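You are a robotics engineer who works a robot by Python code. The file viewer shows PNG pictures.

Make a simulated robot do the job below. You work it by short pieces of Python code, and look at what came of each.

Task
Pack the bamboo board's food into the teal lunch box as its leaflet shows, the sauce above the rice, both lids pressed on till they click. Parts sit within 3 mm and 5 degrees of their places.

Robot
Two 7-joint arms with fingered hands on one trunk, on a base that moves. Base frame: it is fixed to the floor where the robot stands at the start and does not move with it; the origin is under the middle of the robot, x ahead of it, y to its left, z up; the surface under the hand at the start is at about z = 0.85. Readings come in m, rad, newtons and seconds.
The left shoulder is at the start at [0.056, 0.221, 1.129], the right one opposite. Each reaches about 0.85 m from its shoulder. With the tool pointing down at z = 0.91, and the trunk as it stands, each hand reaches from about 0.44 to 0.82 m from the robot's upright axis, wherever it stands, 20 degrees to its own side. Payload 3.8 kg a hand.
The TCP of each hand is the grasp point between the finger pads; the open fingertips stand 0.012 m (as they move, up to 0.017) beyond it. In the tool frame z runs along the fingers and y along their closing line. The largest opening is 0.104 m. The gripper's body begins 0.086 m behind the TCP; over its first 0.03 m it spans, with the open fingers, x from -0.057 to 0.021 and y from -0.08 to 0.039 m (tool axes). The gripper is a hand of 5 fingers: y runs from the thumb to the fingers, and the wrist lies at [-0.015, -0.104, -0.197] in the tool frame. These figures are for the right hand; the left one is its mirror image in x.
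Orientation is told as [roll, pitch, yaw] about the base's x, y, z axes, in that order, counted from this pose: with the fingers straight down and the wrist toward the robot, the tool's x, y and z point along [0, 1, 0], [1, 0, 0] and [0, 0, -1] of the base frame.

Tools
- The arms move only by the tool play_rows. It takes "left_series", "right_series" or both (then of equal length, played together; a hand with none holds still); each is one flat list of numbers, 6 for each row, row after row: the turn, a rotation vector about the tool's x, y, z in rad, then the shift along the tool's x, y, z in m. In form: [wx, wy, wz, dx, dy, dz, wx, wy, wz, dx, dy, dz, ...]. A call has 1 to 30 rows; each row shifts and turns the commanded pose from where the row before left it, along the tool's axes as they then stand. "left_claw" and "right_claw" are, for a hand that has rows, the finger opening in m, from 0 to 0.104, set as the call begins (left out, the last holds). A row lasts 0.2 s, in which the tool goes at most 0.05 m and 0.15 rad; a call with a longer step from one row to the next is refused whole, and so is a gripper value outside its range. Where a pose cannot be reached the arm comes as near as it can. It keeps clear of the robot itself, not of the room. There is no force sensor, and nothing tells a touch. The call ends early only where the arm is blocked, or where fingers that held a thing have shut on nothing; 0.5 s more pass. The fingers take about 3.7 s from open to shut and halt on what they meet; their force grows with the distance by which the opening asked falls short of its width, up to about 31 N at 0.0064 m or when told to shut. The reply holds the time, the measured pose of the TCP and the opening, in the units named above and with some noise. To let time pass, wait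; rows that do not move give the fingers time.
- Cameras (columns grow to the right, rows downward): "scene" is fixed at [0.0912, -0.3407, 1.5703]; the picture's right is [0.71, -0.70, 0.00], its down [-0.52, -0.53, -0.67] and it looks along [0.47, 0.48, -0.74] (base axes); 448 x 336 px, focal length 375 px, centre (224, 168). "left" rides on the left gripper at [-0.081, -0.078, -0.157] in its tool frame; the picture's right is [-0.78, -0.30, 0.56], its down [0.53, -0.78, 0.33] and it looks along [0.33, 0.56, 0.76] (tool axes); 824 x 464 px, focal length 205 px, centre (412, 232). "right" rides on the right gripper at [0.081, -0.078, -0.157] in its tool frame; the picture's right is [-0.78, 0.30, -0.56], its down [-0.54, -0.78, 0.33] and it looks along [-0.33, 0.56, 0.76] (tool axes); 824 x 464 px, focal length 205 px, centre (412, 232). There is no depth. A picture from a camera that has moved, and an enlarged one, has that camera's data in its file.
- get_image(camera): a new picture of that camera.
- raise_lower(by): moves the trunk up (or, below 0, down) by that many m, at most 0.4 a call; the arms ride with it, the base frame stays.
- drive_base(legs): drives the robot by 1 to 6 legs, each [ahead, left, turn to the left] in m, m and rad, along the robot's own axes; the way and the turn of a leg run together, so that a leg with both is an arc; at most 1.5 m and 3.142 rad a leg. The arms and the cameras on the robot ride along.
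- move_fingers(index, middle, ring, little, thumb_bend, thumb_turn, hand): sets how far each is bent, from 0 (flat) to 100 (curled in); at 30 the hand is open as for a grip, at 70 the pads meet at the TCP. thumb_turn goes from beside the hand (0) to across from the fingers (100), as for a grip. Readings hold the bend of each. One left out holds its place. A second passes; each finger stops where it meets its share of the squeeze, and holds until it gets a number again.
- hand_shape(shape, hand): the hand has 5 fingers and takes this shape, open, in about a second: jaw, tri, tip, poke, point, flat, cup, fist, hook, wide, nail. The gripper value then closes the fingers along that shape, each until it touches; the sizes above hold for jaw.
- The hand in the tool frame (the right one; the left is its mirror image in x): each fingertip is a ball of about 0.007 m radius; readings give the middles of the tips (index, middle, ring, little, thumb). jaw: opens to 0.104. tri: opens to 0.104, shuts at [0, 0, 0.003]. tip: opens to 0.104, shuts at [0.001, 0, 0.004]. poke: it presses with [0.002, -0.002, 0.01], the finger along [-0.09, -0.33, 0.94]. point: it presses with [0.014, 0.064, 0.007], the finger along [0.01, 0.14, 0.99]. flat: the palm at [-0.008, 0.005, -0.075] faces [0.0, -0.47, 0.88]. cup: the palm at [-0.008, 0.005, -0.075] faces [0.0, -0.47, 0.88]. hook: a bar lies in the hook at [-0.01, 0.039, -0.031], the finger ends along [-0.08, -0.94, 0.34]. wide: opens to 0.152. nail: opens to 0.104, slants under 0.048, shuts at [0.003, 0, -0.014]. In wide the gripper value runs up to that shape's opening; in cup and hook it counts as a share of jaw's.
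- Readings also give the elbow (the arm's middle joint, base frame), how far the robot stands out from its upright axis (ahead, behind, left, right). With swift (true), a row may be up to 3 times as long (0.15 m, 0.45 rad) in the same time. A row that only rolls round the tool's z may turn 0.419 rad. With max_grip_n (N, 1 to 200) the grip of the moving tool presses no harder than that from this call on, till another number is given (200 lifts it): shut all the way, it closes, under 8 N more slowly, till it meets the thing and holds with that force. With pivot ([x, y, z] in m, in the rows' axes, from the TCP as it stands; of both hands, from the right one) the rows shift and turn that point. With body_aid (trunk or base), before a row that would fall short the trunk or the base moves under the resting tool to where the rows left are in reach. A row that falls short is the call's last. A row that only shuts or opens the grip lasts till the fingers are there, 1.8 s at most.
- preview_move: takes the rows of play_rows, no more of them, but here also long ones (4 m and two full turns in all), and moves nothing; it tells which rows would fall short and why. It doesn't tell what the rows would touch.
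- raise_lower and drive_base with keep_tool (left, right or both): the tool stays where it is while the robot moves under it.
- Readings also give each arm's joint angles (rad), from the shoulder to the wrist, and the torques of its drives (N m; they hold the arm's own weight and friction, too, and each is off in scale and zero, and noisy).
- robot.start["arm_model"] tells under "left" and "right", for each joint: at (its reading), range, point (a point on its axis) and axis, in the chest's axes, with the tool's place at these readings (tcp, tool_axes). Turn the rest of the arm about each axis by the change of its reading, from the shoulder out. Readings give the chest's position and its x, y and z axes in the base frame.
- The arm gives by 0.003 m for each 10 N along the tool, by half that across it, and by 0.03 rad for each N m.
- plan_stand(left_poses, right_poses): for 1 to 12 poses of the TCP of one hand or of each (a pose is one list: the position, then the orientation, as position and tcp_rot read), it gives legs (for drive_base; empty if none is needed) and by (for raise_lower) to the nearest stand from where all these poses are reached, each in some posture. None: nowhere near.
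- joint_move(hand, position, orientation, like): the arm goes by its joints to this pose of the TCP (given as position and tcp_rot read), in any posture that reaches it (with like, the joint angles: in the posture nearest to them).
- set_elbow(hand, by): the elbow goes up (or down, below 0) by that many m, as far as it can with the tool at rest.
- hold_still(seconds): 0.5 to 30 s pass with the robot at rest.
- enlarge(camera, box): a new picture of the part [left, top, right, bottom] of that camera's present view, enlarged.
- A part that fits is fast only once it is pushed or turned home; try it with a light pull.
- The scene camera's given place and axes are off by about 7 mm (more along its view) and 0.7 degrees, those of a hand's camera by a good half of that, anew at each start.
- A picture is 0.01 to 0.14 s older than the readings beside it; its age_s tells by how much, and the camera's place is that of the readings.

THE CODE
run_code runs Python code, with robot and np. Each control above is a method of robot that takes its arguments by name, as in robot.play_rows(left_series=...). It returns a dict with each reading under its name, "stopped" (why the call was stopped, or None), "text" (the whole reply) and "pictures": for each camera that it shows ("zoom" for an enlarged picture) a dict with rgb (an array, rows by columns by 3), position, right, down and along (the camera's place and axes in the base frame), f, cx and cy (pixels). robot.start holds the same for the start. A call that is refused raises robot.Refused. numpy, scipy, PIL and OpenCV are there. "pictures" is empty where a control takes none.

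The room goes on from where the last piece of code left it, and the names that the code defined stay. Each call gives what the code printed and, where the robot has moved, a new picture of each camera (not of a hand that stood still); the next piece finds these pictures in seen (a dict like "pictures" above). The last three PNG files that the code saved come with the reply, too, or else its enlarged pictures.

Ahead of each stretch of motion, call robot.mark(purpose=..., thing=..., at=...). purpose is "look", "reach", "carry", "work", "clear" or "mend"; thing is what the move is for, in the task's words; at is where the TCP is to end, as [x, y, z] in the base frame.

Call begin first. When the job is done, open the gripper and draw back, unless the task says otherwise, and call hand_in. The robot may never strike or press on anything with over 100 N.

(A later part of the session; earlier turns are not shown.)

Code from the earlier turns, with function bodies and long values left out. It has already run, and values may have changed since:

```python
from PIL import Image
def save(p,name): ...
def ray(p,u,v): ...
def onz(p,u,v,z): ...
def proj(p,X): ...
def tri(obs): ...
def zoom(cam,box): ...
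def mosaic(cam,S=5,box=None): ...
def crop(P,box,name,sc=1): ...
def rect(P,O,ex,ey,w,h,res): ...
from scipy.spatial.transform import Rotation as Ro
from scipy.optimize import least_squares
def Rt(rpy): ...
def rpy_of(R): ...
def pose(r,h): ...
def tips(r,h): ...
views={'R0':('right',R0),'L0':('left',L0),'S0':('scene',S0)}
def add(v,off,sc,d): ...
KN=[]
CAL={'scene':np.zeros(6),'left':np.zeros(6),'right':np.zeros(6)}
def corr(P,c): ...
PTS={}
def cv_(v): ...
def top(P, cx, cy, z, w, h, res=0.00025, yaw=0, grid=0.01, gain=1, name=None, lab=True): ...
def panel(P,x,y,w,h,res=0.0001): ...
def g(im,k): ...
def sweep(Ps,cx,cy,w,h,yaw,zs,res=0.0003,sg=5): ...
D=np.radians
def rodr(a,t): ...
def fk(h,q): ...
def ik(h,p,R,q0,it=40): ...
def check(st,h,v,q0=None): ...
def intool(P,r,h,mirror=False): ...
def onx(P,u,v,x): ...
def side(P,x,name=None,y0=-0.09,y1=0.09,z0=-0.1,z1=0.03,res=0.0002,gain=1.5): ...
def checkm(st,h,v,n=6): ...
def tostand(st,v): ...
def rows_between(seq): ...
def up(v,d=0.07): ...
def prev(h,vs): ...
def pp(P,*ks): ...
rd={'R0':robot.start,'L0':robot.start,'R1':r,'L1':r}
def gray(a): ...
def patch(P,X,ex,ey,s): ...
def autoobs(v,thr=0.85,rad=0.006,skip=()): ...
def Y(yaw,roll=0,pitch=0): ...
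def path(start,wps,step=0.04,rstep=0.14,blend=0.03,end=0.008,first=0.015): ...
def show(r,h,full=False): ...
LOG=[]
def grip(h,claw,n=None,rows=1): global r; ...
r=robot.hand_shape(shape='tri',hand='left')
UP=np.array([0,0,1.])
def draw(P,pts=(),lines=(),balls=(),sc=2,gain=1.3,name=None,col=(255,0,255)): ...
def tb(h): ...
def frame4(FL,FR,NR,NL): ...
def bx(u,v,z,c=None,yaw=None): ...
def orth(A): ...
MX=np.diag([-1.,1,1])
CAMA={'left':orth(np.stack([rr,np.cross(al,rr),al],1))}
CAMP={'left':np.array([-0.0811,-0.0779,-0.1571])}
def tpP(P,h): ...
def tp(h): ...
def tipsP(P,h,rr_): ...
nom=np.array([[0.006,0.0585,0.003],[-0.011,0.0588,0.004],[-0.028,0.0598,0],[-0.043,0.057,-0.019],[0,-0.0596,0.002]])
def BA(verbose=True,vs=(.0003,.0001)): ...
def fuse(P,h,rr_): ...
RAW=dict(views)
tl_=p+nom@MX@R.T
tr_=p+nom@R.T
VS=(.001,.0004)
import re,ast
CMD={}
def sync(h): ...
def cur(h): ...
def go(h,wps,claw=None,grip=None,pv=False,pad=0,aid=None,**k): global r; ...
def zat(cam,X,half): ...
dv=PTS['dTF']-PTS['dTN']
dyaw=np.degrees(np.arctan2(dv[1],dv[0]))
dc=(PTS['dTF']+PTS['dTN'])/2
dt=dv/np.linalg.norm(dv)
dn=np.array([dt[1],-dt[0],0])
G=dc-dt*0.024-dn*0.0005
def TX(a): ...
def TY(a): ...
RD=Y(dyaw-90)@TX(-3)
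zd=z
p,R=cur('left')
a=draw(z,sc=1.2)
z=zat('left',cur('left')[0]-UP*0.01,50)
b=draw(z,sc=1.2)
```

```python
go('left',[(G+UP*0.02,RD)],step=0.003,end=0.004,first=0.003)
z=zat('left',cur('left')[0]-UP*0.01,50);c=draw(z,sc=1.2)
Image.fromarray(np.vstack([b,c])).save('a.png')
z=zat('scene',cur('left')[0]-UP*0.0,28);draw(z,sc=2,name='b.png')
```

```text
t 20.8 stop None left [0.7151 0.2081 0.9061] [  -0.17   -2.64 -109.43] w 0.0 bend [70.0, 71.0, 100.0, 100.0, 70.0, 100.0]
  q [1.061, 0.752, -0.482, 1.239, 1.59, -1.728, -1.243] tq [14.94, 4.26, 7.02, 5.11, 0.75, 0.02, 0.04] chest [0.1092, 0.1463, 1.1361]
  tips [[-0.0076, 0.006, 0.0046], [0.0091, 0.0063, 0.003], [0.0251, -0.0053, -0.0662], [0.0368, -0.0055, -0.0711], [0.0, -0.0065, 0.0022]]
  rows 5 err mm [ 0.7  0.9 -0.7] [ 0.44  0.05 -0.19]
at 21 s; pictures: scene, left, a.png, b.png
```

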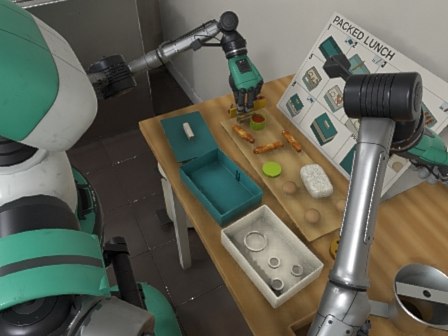

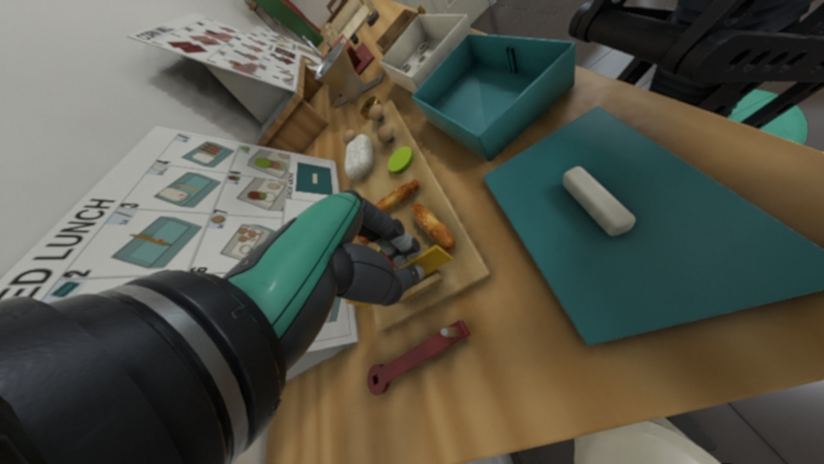

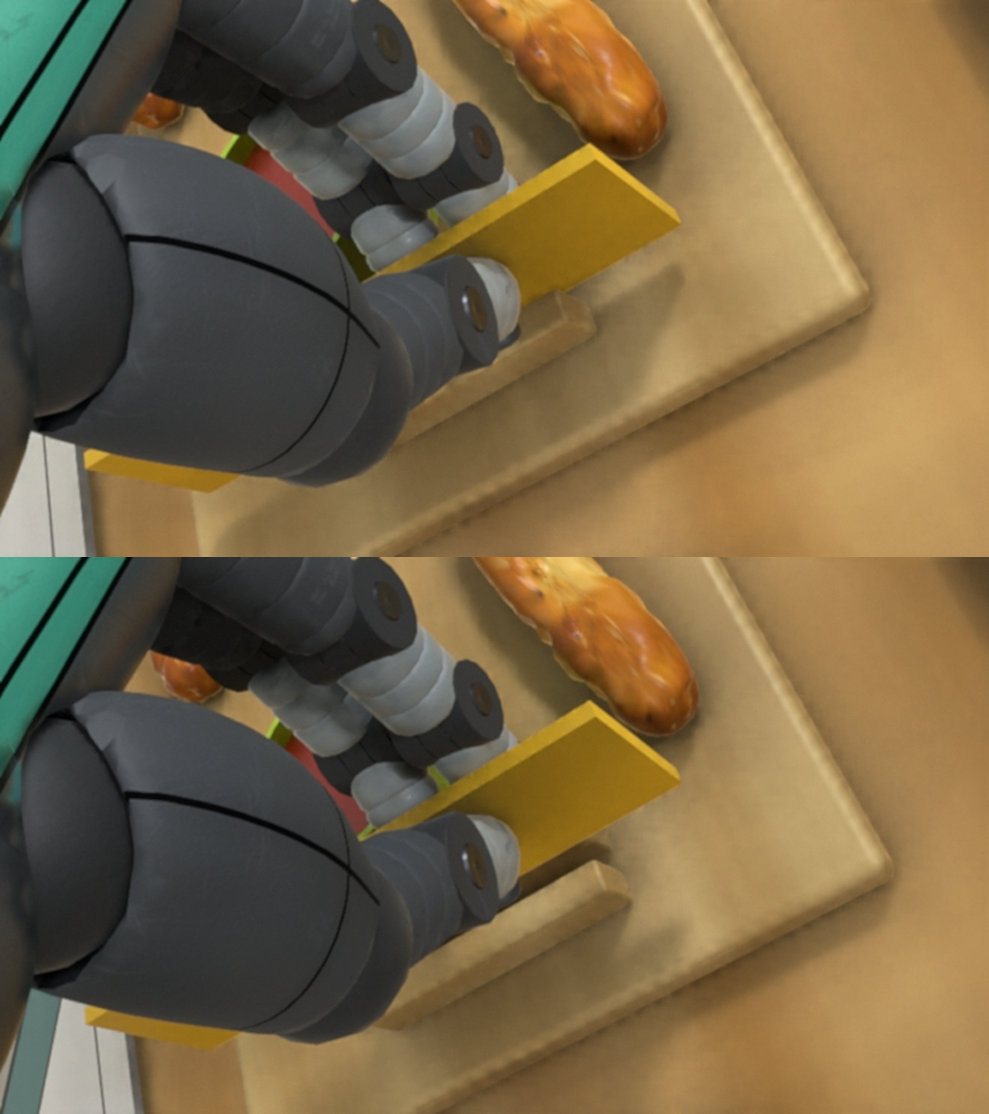

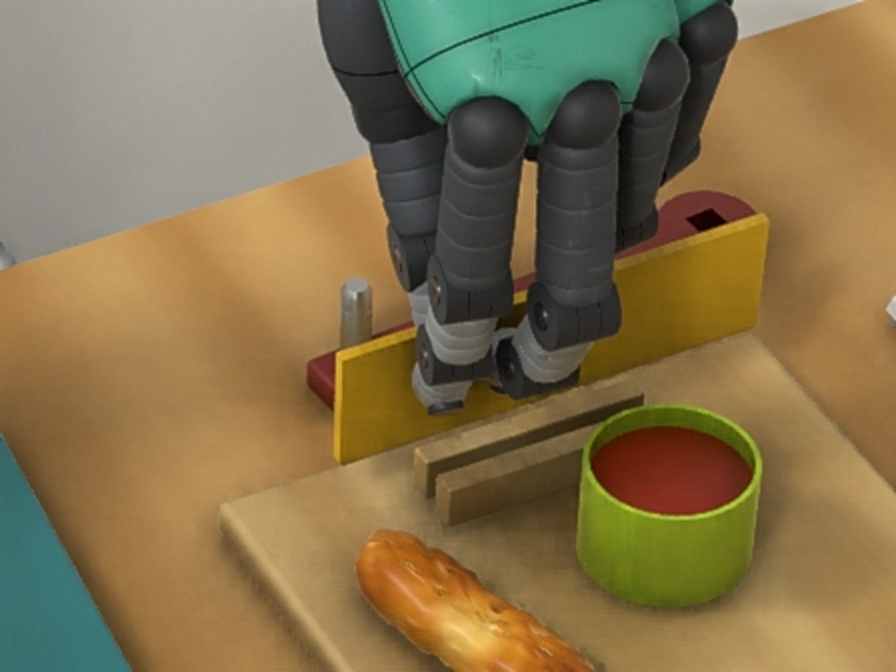

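```python
zs_=z;zl=zat('left',cur('left')[0]-UP*0.01,50)
def fitpose(obs,p0,R0_,w=None):
    def f(x):
        R=Ro.from_rotvec(x[3:]).as_matrix()@R0_
        return np.concatenate([(proj(P,p0+x[:3]+R@np.array(m))-[u,v])*ww for P,m,u,v,ww in obs])
    s=least_squares(f,np.zeros(6),x_scale=0.001);print('res',s.fun.round(1))
    return p0+s.x[:3],Ro.from_rotvec(s.x[3:]).as_matrix()@R0_
p,R=cur('left');a_,b_,c_=0.0565,0.0015,0.016
obs=[(zl,(-a_,b_,-c_),590/1.2,144/1.2,1),(zl,(-a_,-b_,-c_),598/1.2,161/1.2,1),(zl,(-a_,-b_,c_),680/1.2,222/1.2,1),(zl,(a_,-b_,-c_),87/1.2,467/1.2,1),(zl,(a_,-b_,c_),218/1.2,491/1.2,0.5),
 (zs_,(-a_,b_,-c_),341/2,355/2,.5),(zs_,(-a_,b_,c_),342/2,464/2,.5),(zs_,(a_,b_,-c_),768/2,219/2,.5),(zs_,(a_,b_,c_),760/2,324/2,.5)]
po,Rob=fitpose(obs,p+R@[0.025,0,0.008],R)
HP,HR=R.T@(po-p),R.T@Rob;print(HP,np.degrees(Ro.from_matrix(HR).as_rotvec()))
def hand_for(po,Rob): 
    R=Rob@HR.T;return po-R@HP,R
BC,BY=frame4(*[PTS['b'+k] for k in ('FL','FR','NR','NL')]);print(BC,BY)
T1=hand_for(bx(0,0,0.8955+0.016+0.006),Y(BY-90))
robot.mark(purpose='carry',thing='divider',at=list(T1[0]-UP*0.048))
go('left',[(G+UP*0.058,RD),(T1[0]+UP*0.02,T1[1]),T1],step=0.03,first=0.008,blend=0.02,end=0.004)
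```

```text
res [ 0.2  0.6 -1.  -0.6  1.  -0.   0.8  0.5 -2.9 -0.8 -0.1  0.9 -0.7  0.1 -0.1  0.3 -0.8  0.5]
[ 0.025  -0.      0.0062] [ 3.69    1.2707 -0.0069]
[0.4986 0.0727 0.8956] -9.511090468492508
t 24.5 stop None left [0.4745 0.0784 0.9244] [ -1.2   -3.72 -99.58] w 0.0 bend [70.0, 71.0, 100.0, 100.0, 70.0, 100.0]
  q [0.728, 0.819, -0.527, 2.264, 1.415, -1.41, -0.304] tq [9.7, 3.25, 7.48, 4.0, 0.28, 0.6, 0.04] chest [0.1091, 0.1463, 1.1364]
  tips [[-0.0084, 0.0054, 0.004], [0.0091, 0.0063, 0.003], [0.0256, -0.0035, -0.0646], [0.0368, -0.0055, -0.0711], [0.0, -0.0065, 0.0022]]
  rows 17 err mm [0.6 1.2 0.2] [-0.05 -0.02 -0.05]
at 25 s; pictures: scene, left, 331_zoom.png
```

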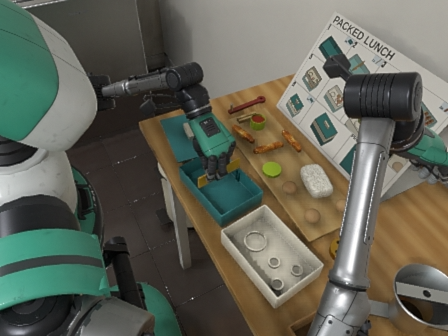

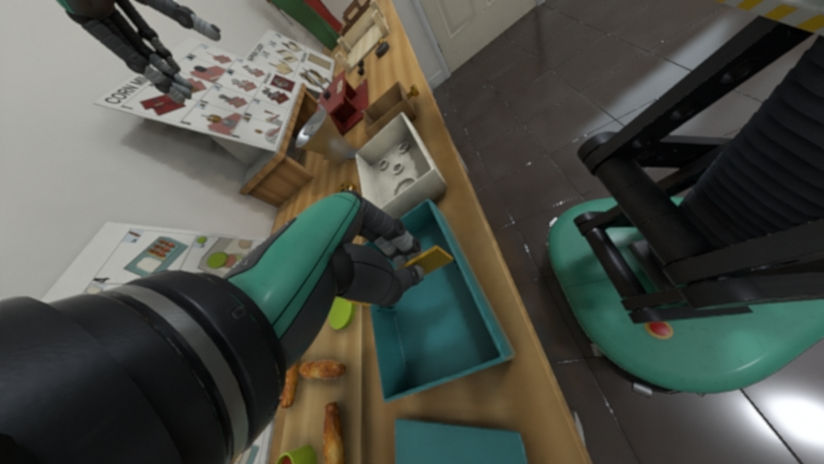

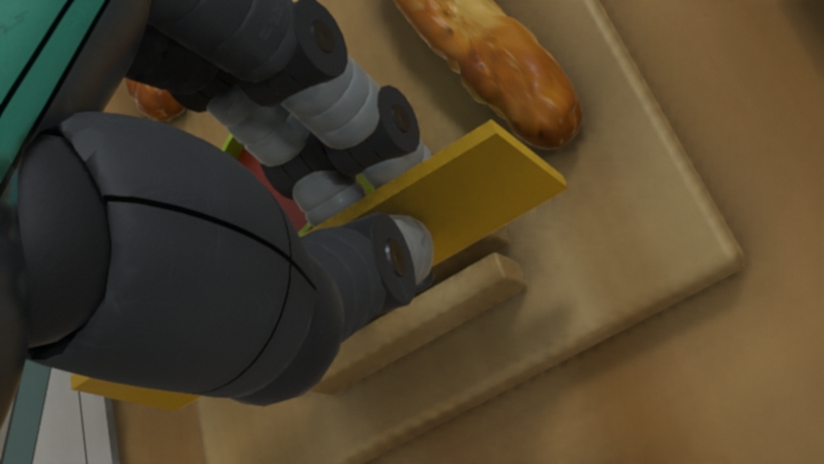

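```python
def rectl(hu,hv,z,c=None,yaw=None,u0=0): return [bx(u0+a*hu,b*hv,z,c,yaw) for a,b in[(-1,-1),(1,-1),(1,1),(-1,1),(-1,-1)]]
def boxlines(): return [rectl(.087,.057,0.8955),[bx(0,.057,0.8955),bx(0,.057,0.8535),bx(0,-.057,0.8535),bx(0,-.057,0.8955)]]
def divl(zb,u): return [bx(u,-.0565,zb),bx(u,.0565,zb),bx(u,.0565,zb+.032),bx(u,-.0565,zb+.032),bx(u,-.0565,zb)]
zl=zat('left',bx(0,0,0.9),55);draw(zl,lines=boxlines()+[divl(0.9015,-.0015)],name='a.png')
zs_=zat('scene',bx(0,0,0.9),42);draw(zs_,lines=boxlines()+[divl(0.9015,.0015)],sc=3,name='b.png')
```

```text
at 25 s; pictures: a.png, b.png
```

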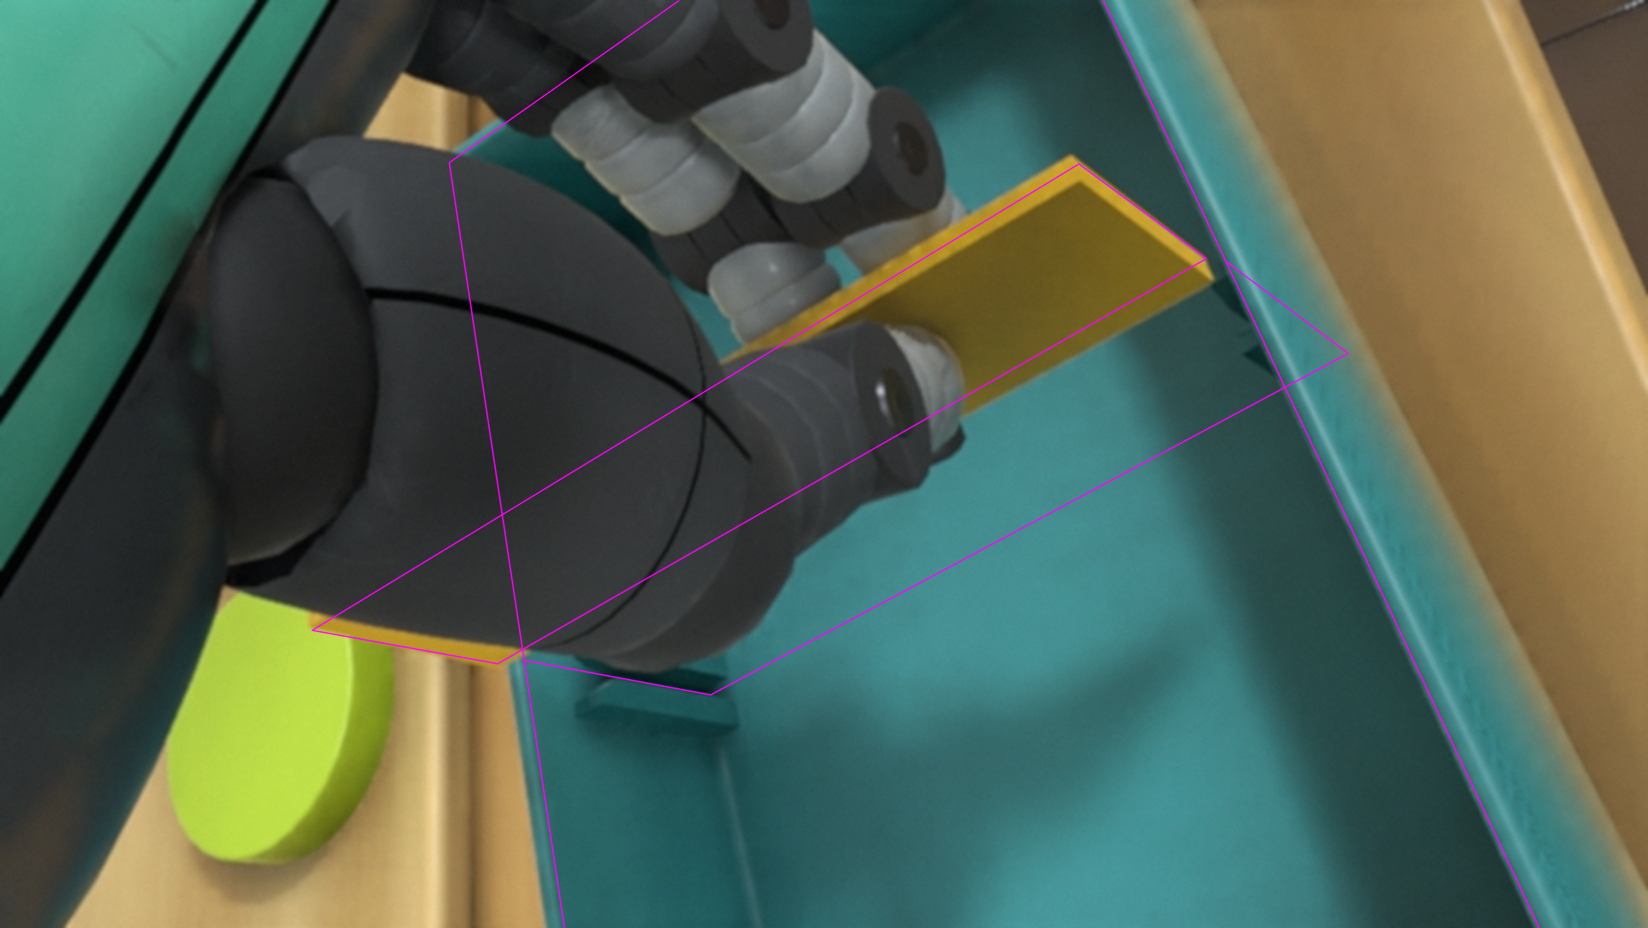

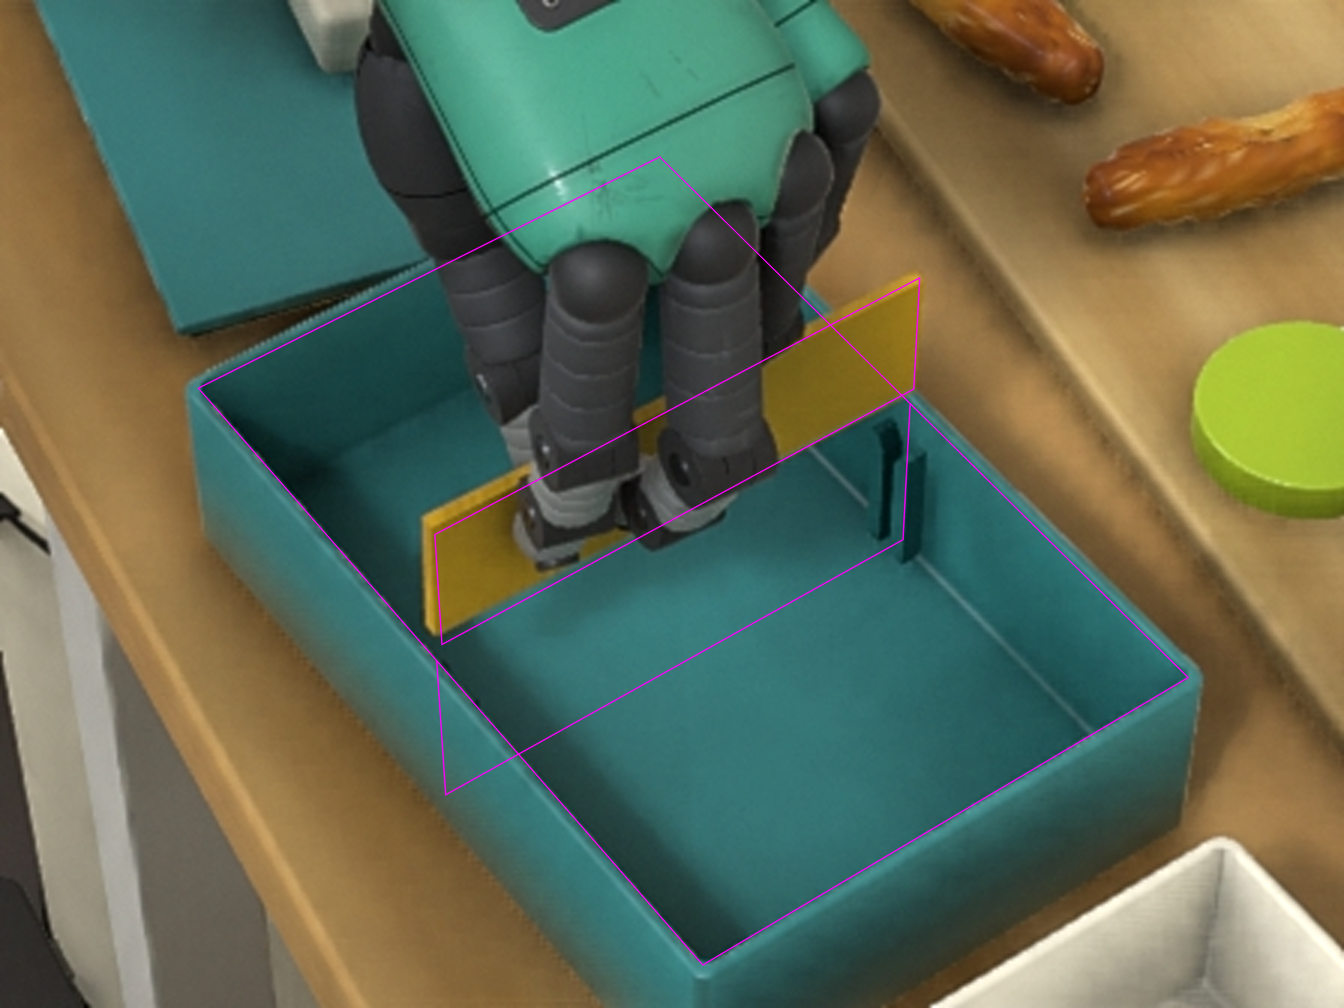

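```python
obs=[(zl,(-a_,b_,-c_),1072/2,154/2,1),(zl,(-a_,-b_,-c_),1080/2,181/2,1),(zl,(-a_,-b_,c_),1215/2,280/2,1),(zl,(a_,-b_,-c_),311/2,630/2,1),(zl,(a_,-b_,c_),497/2,664/2,0.5),
 (zs_,(-a_,b_,-c_),430/3,524/3,1.5),(zs_,(-a_,b_,c_),436/3,636/3,1.5),(zs_,(a_,b_,-c_),921/3,277/3,1.5),(zs_,(a_,b_,c_),915/3,388/3,1.5)]
po,Rob=fitpose(obs,bx(0,0,0.9175),Y(BY-90))
def inbox(X,c=None,yaw=None):
    c=BC if c is None else c;a=D(BY if yaw is None else yaw);d=np.array(X)-c
    return np.array([d[0]*np.sin(a)-d[1]*np.cos(a),d[0]*np.cos(a)+d[1]*np.sin(a),X[2]])*1000
for m in [(-a_,0,c_),(a_,0,c_),(-a_,0,-c_),(a_,0,-c_)]: print(inbox(po+Rob@m).round(1))
p,R=cur('left');HP,HR=R.T@(po-p),R.T@Rob;print(HP,np.degrees(Ro.from_matrix(HR).as_rotvec()))
Ta=hand_for(bx(0,0,0.8955+0.016+0.003),Y(BY-90));Tb=hand_for(bx(0,0,0.8955+0.016-0.004),Y(BY-90))
go('left',[Ta,Tb],step=0.003,end=0.003,first=0.003,blend=0.001)
def divlook(zb):
    global zl,zs_
    zl=zat('left',bx(0,0,zb),55);draw(zl,lines=boxlines()+[divl(zb,-.0015)],name='a.png')
    zs_=zat('scene',bx(0,0,0.9),42);draw(zs_,lines=boxlines()[:1]+[divl(zb,.0015)],sc=3,name='b.png')
divlook(0.8915)
```

```text
res [-0.   1.4  0.6 -0.3 -1.3 -1.  -0.2 -0.4  0.   0.8 -0.1  1.  -0.6 -0.9  0.3  0.7 -0.9 -0.1]
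[ -2.7 -56.3 901.9]
[ -0.4  56.7 901.4]
[ -2.  -56.2 933.9]
[  0.3  56.8 933.4]
[0.0248 0.0001 0.0063] [4.9279 1.0071 1.0885]
t 25.6 stop None left [0.4759 0.0778 0.913 ] [ -1.09  -4.58 -98.66] w 0.0 bend [70.0, 71.0, 100.0, 100.0, 70.0, 100.0]
  q [0.686, 0.829, -0.525, 2.267, 1.388, -1.37, -0.312] tq [9.83, 4.02, 7.48, 4.1, 0.28, 0.63, -0.03] chest [0.109, 0.1463, 1.1364]
  tips [[-0.0084, 0.0054, 0.004], [0.0091, 0.0063, 0.003], [0.0256, -0.0035, -0.0646], [0.0368, -0.0055, -0.0711], [0.0, -0.0065, 0.0022]]
  rows 4 err mm [ 1.6  0.2 -1. ] [ 0.38  0.06 -0.22]
at 26 s; pictures: scene, left, a.png, b.png
```

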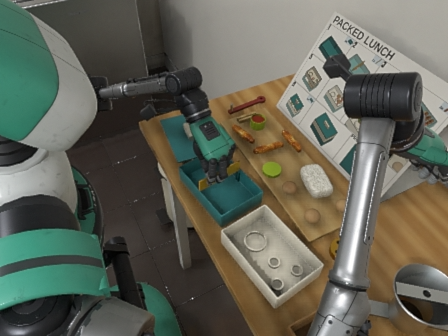

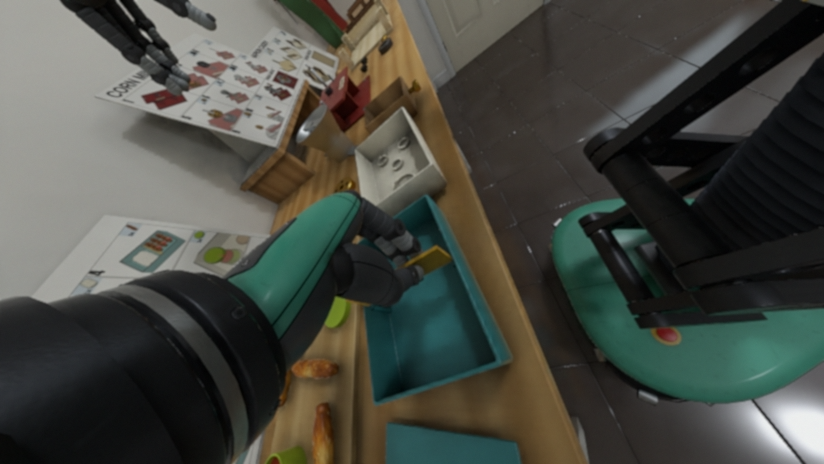

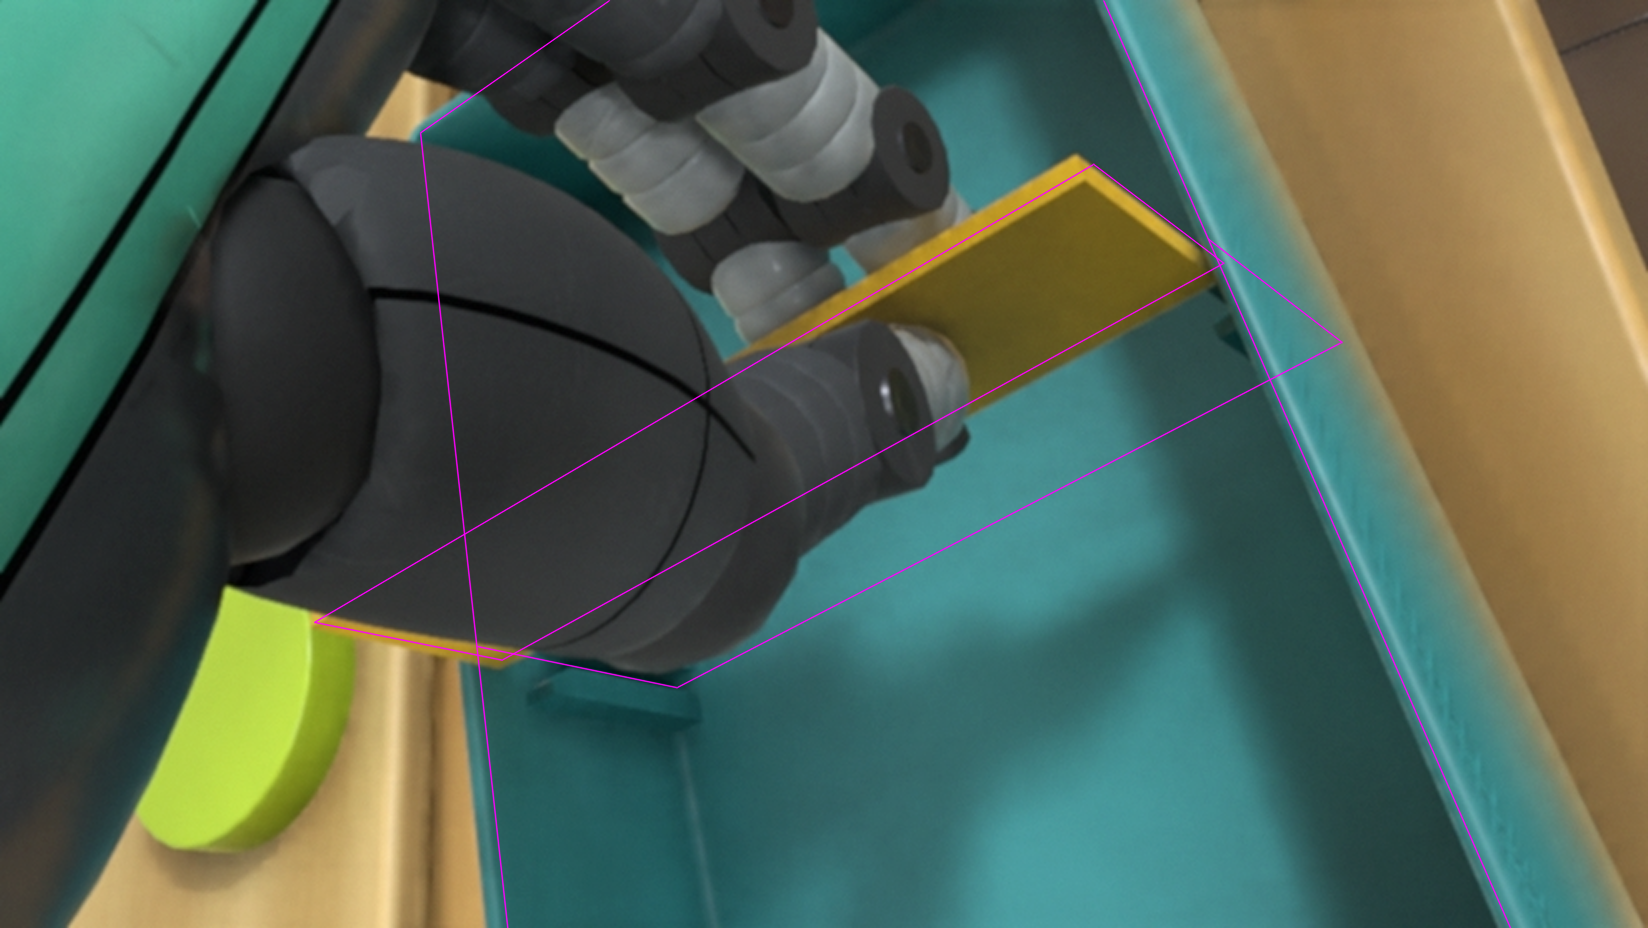

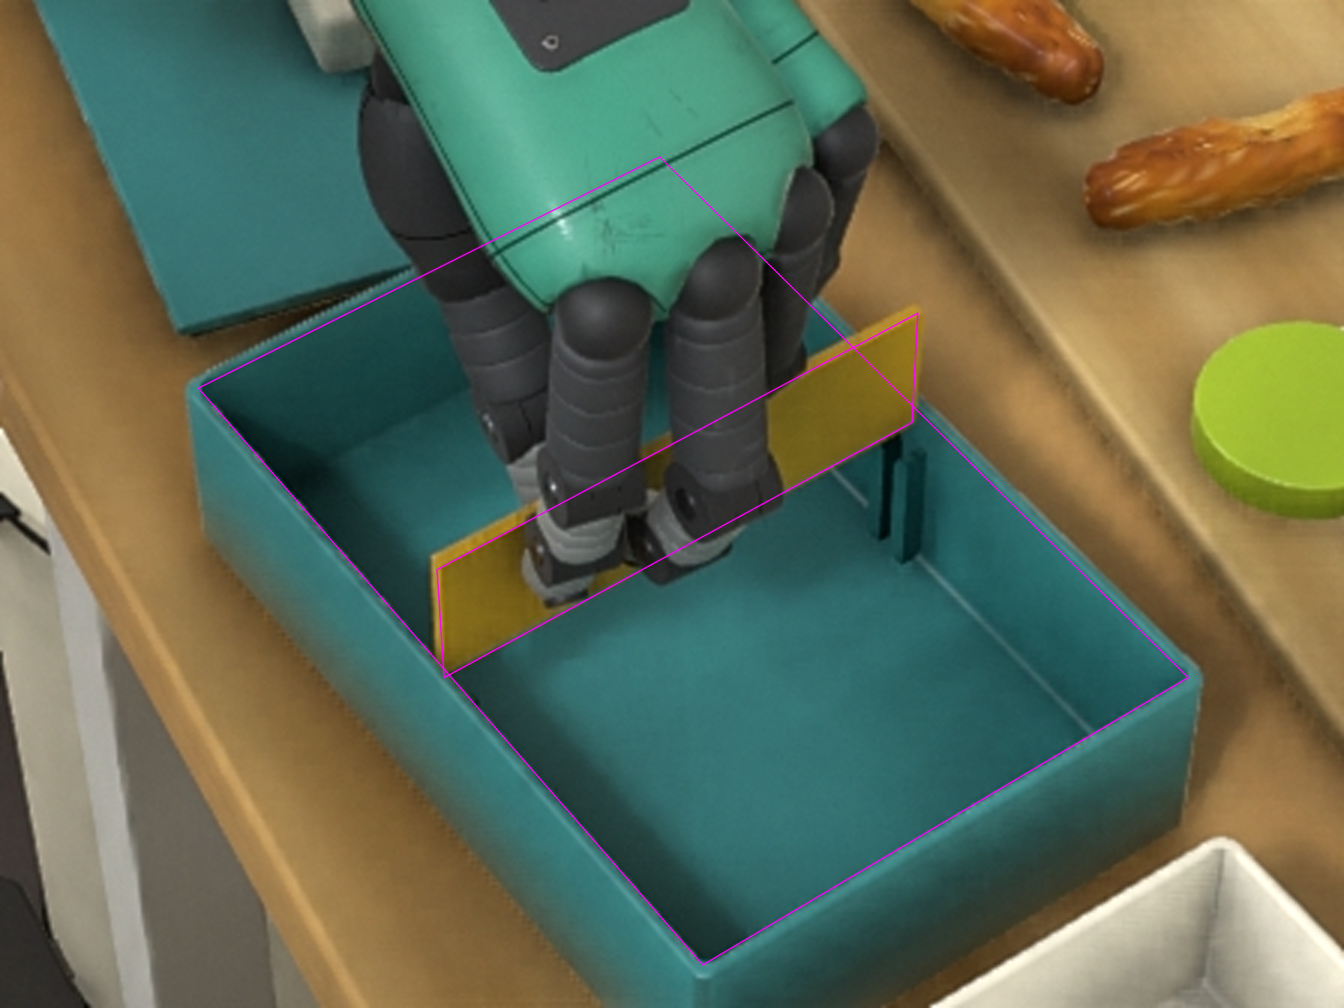

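```python
def dT(zb): return hand_for(bx(0.0009,-0.0004,zb+0.016),Y(BY-90+0.3))
go('left',[dT(0.887),dT(0.872)],step=0.005,end=0.005,first=0.005,blend=0.002)
divlook(0.872)
```

```text
t 26.9 stop None left [0.475  0.0768 0.8954] [ -1.43  -4.93 -98.03] w 0.0 bend [70.0, 71.0, 100.0, 100.0, 70.0, 100.0]
  q [0.63, 0.845, -0.532, 2.265, 1.361, -1.323, -0.337] tq [9.25, 4.24, 7.14, 4.9, 0.35, 0.52, -0.04] chest [0.109, 0.1463, 1.1364]
  tips [[-0.0084, 0.0054, 0.004], [0.0091, 0.0063, 0.003], [0.0256, -0.0035, -0.0646], [0.0368, -0.0055, -0.0711], [0.0015, -0.0053, 0.0016]]
  rows 5 err mm [ 0.8  1.  -0. ] [0.08 0.39 0.01]
at 27 s; pictures: scene, left, a.png, b.png
```

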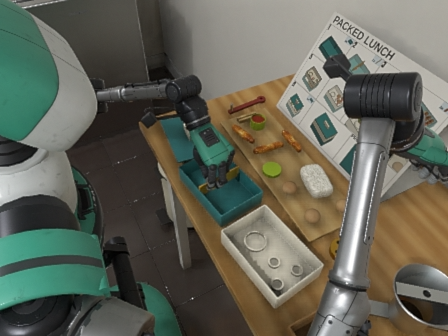

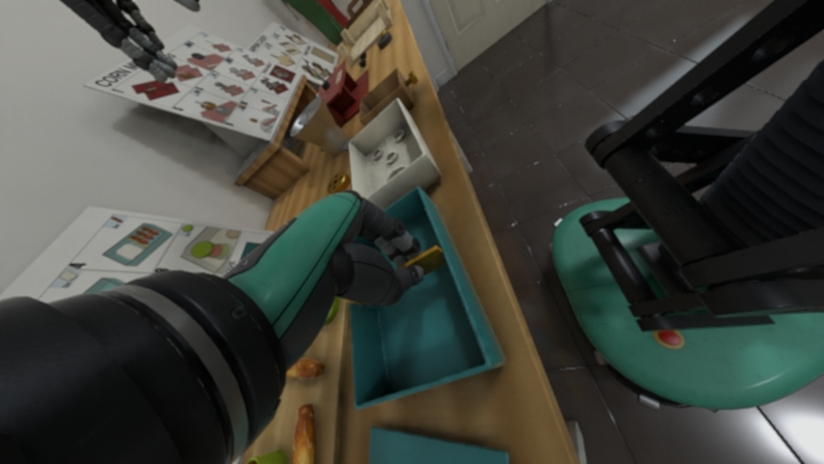

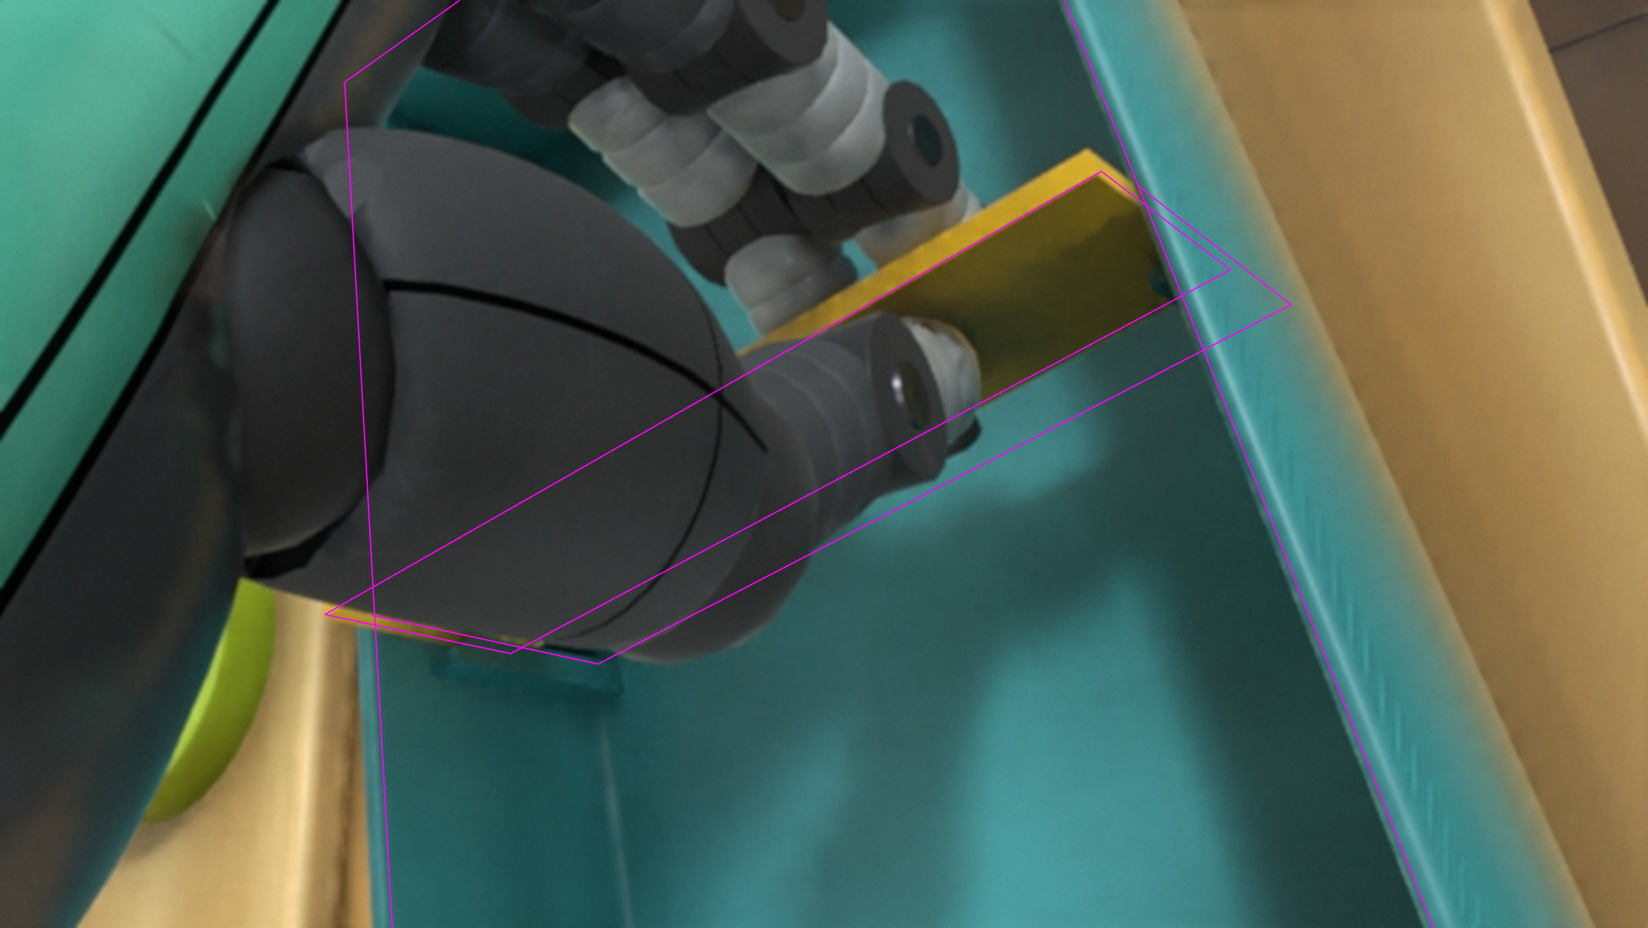

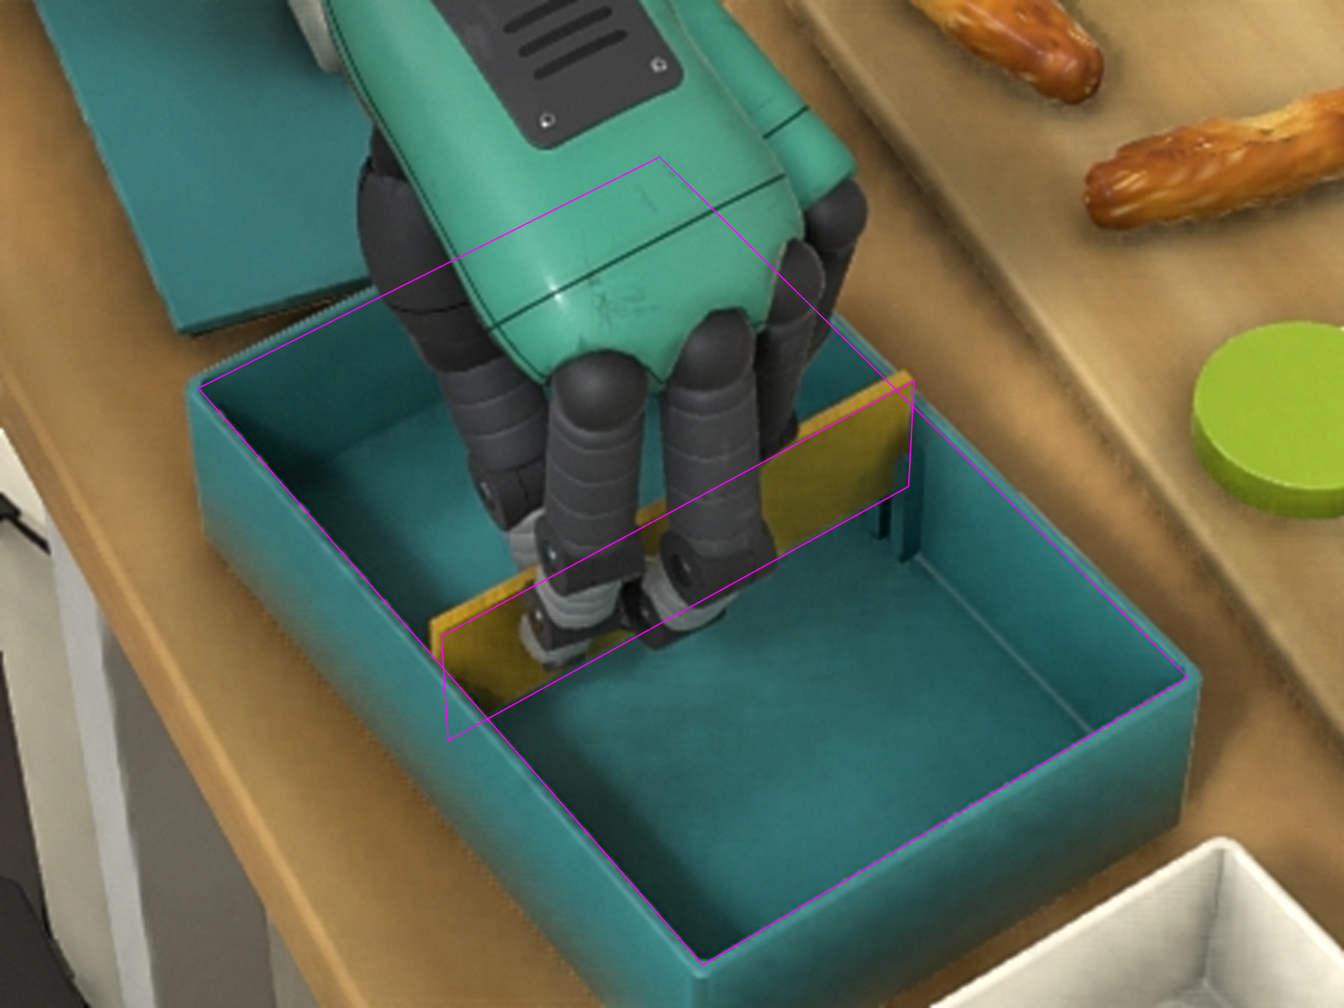

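```python
go('left',[dT(0.8505)],step=0.006,end=0.003,first=0.005)
divlook(0.8535)
```

```text
t 28.1 stop None left [0.4733 0.0759 0.8777] [ -1.49  -5.1  -98.09] w 0.0 bend [70.0, 71.0, 100.0, 100.0, 70.0, 100.0]
  q [0.592, 0.848, -0.55, 2.253, 1.332, -1.283, -0.37] tq [6.47, 4.64, 4.52, 2.96, -0.04, -0.26, -0.18] chest [0.1076, 0.146, 1.1358]
  tips [[-0.0084, 0.0054, 0.004], [0.0091, 0.0063, 0.003], [0.0256, -0.0035, -0.0646], [0.0368, -0.0055, -0.0711], [0.0015, -0.0053, 0.0016]]
  rows 5 err mm [-0.4  0.4  4.4] [-0.09  0.37  0.04]
at 28 s; pictures: scene, left, a.png, b.png
```

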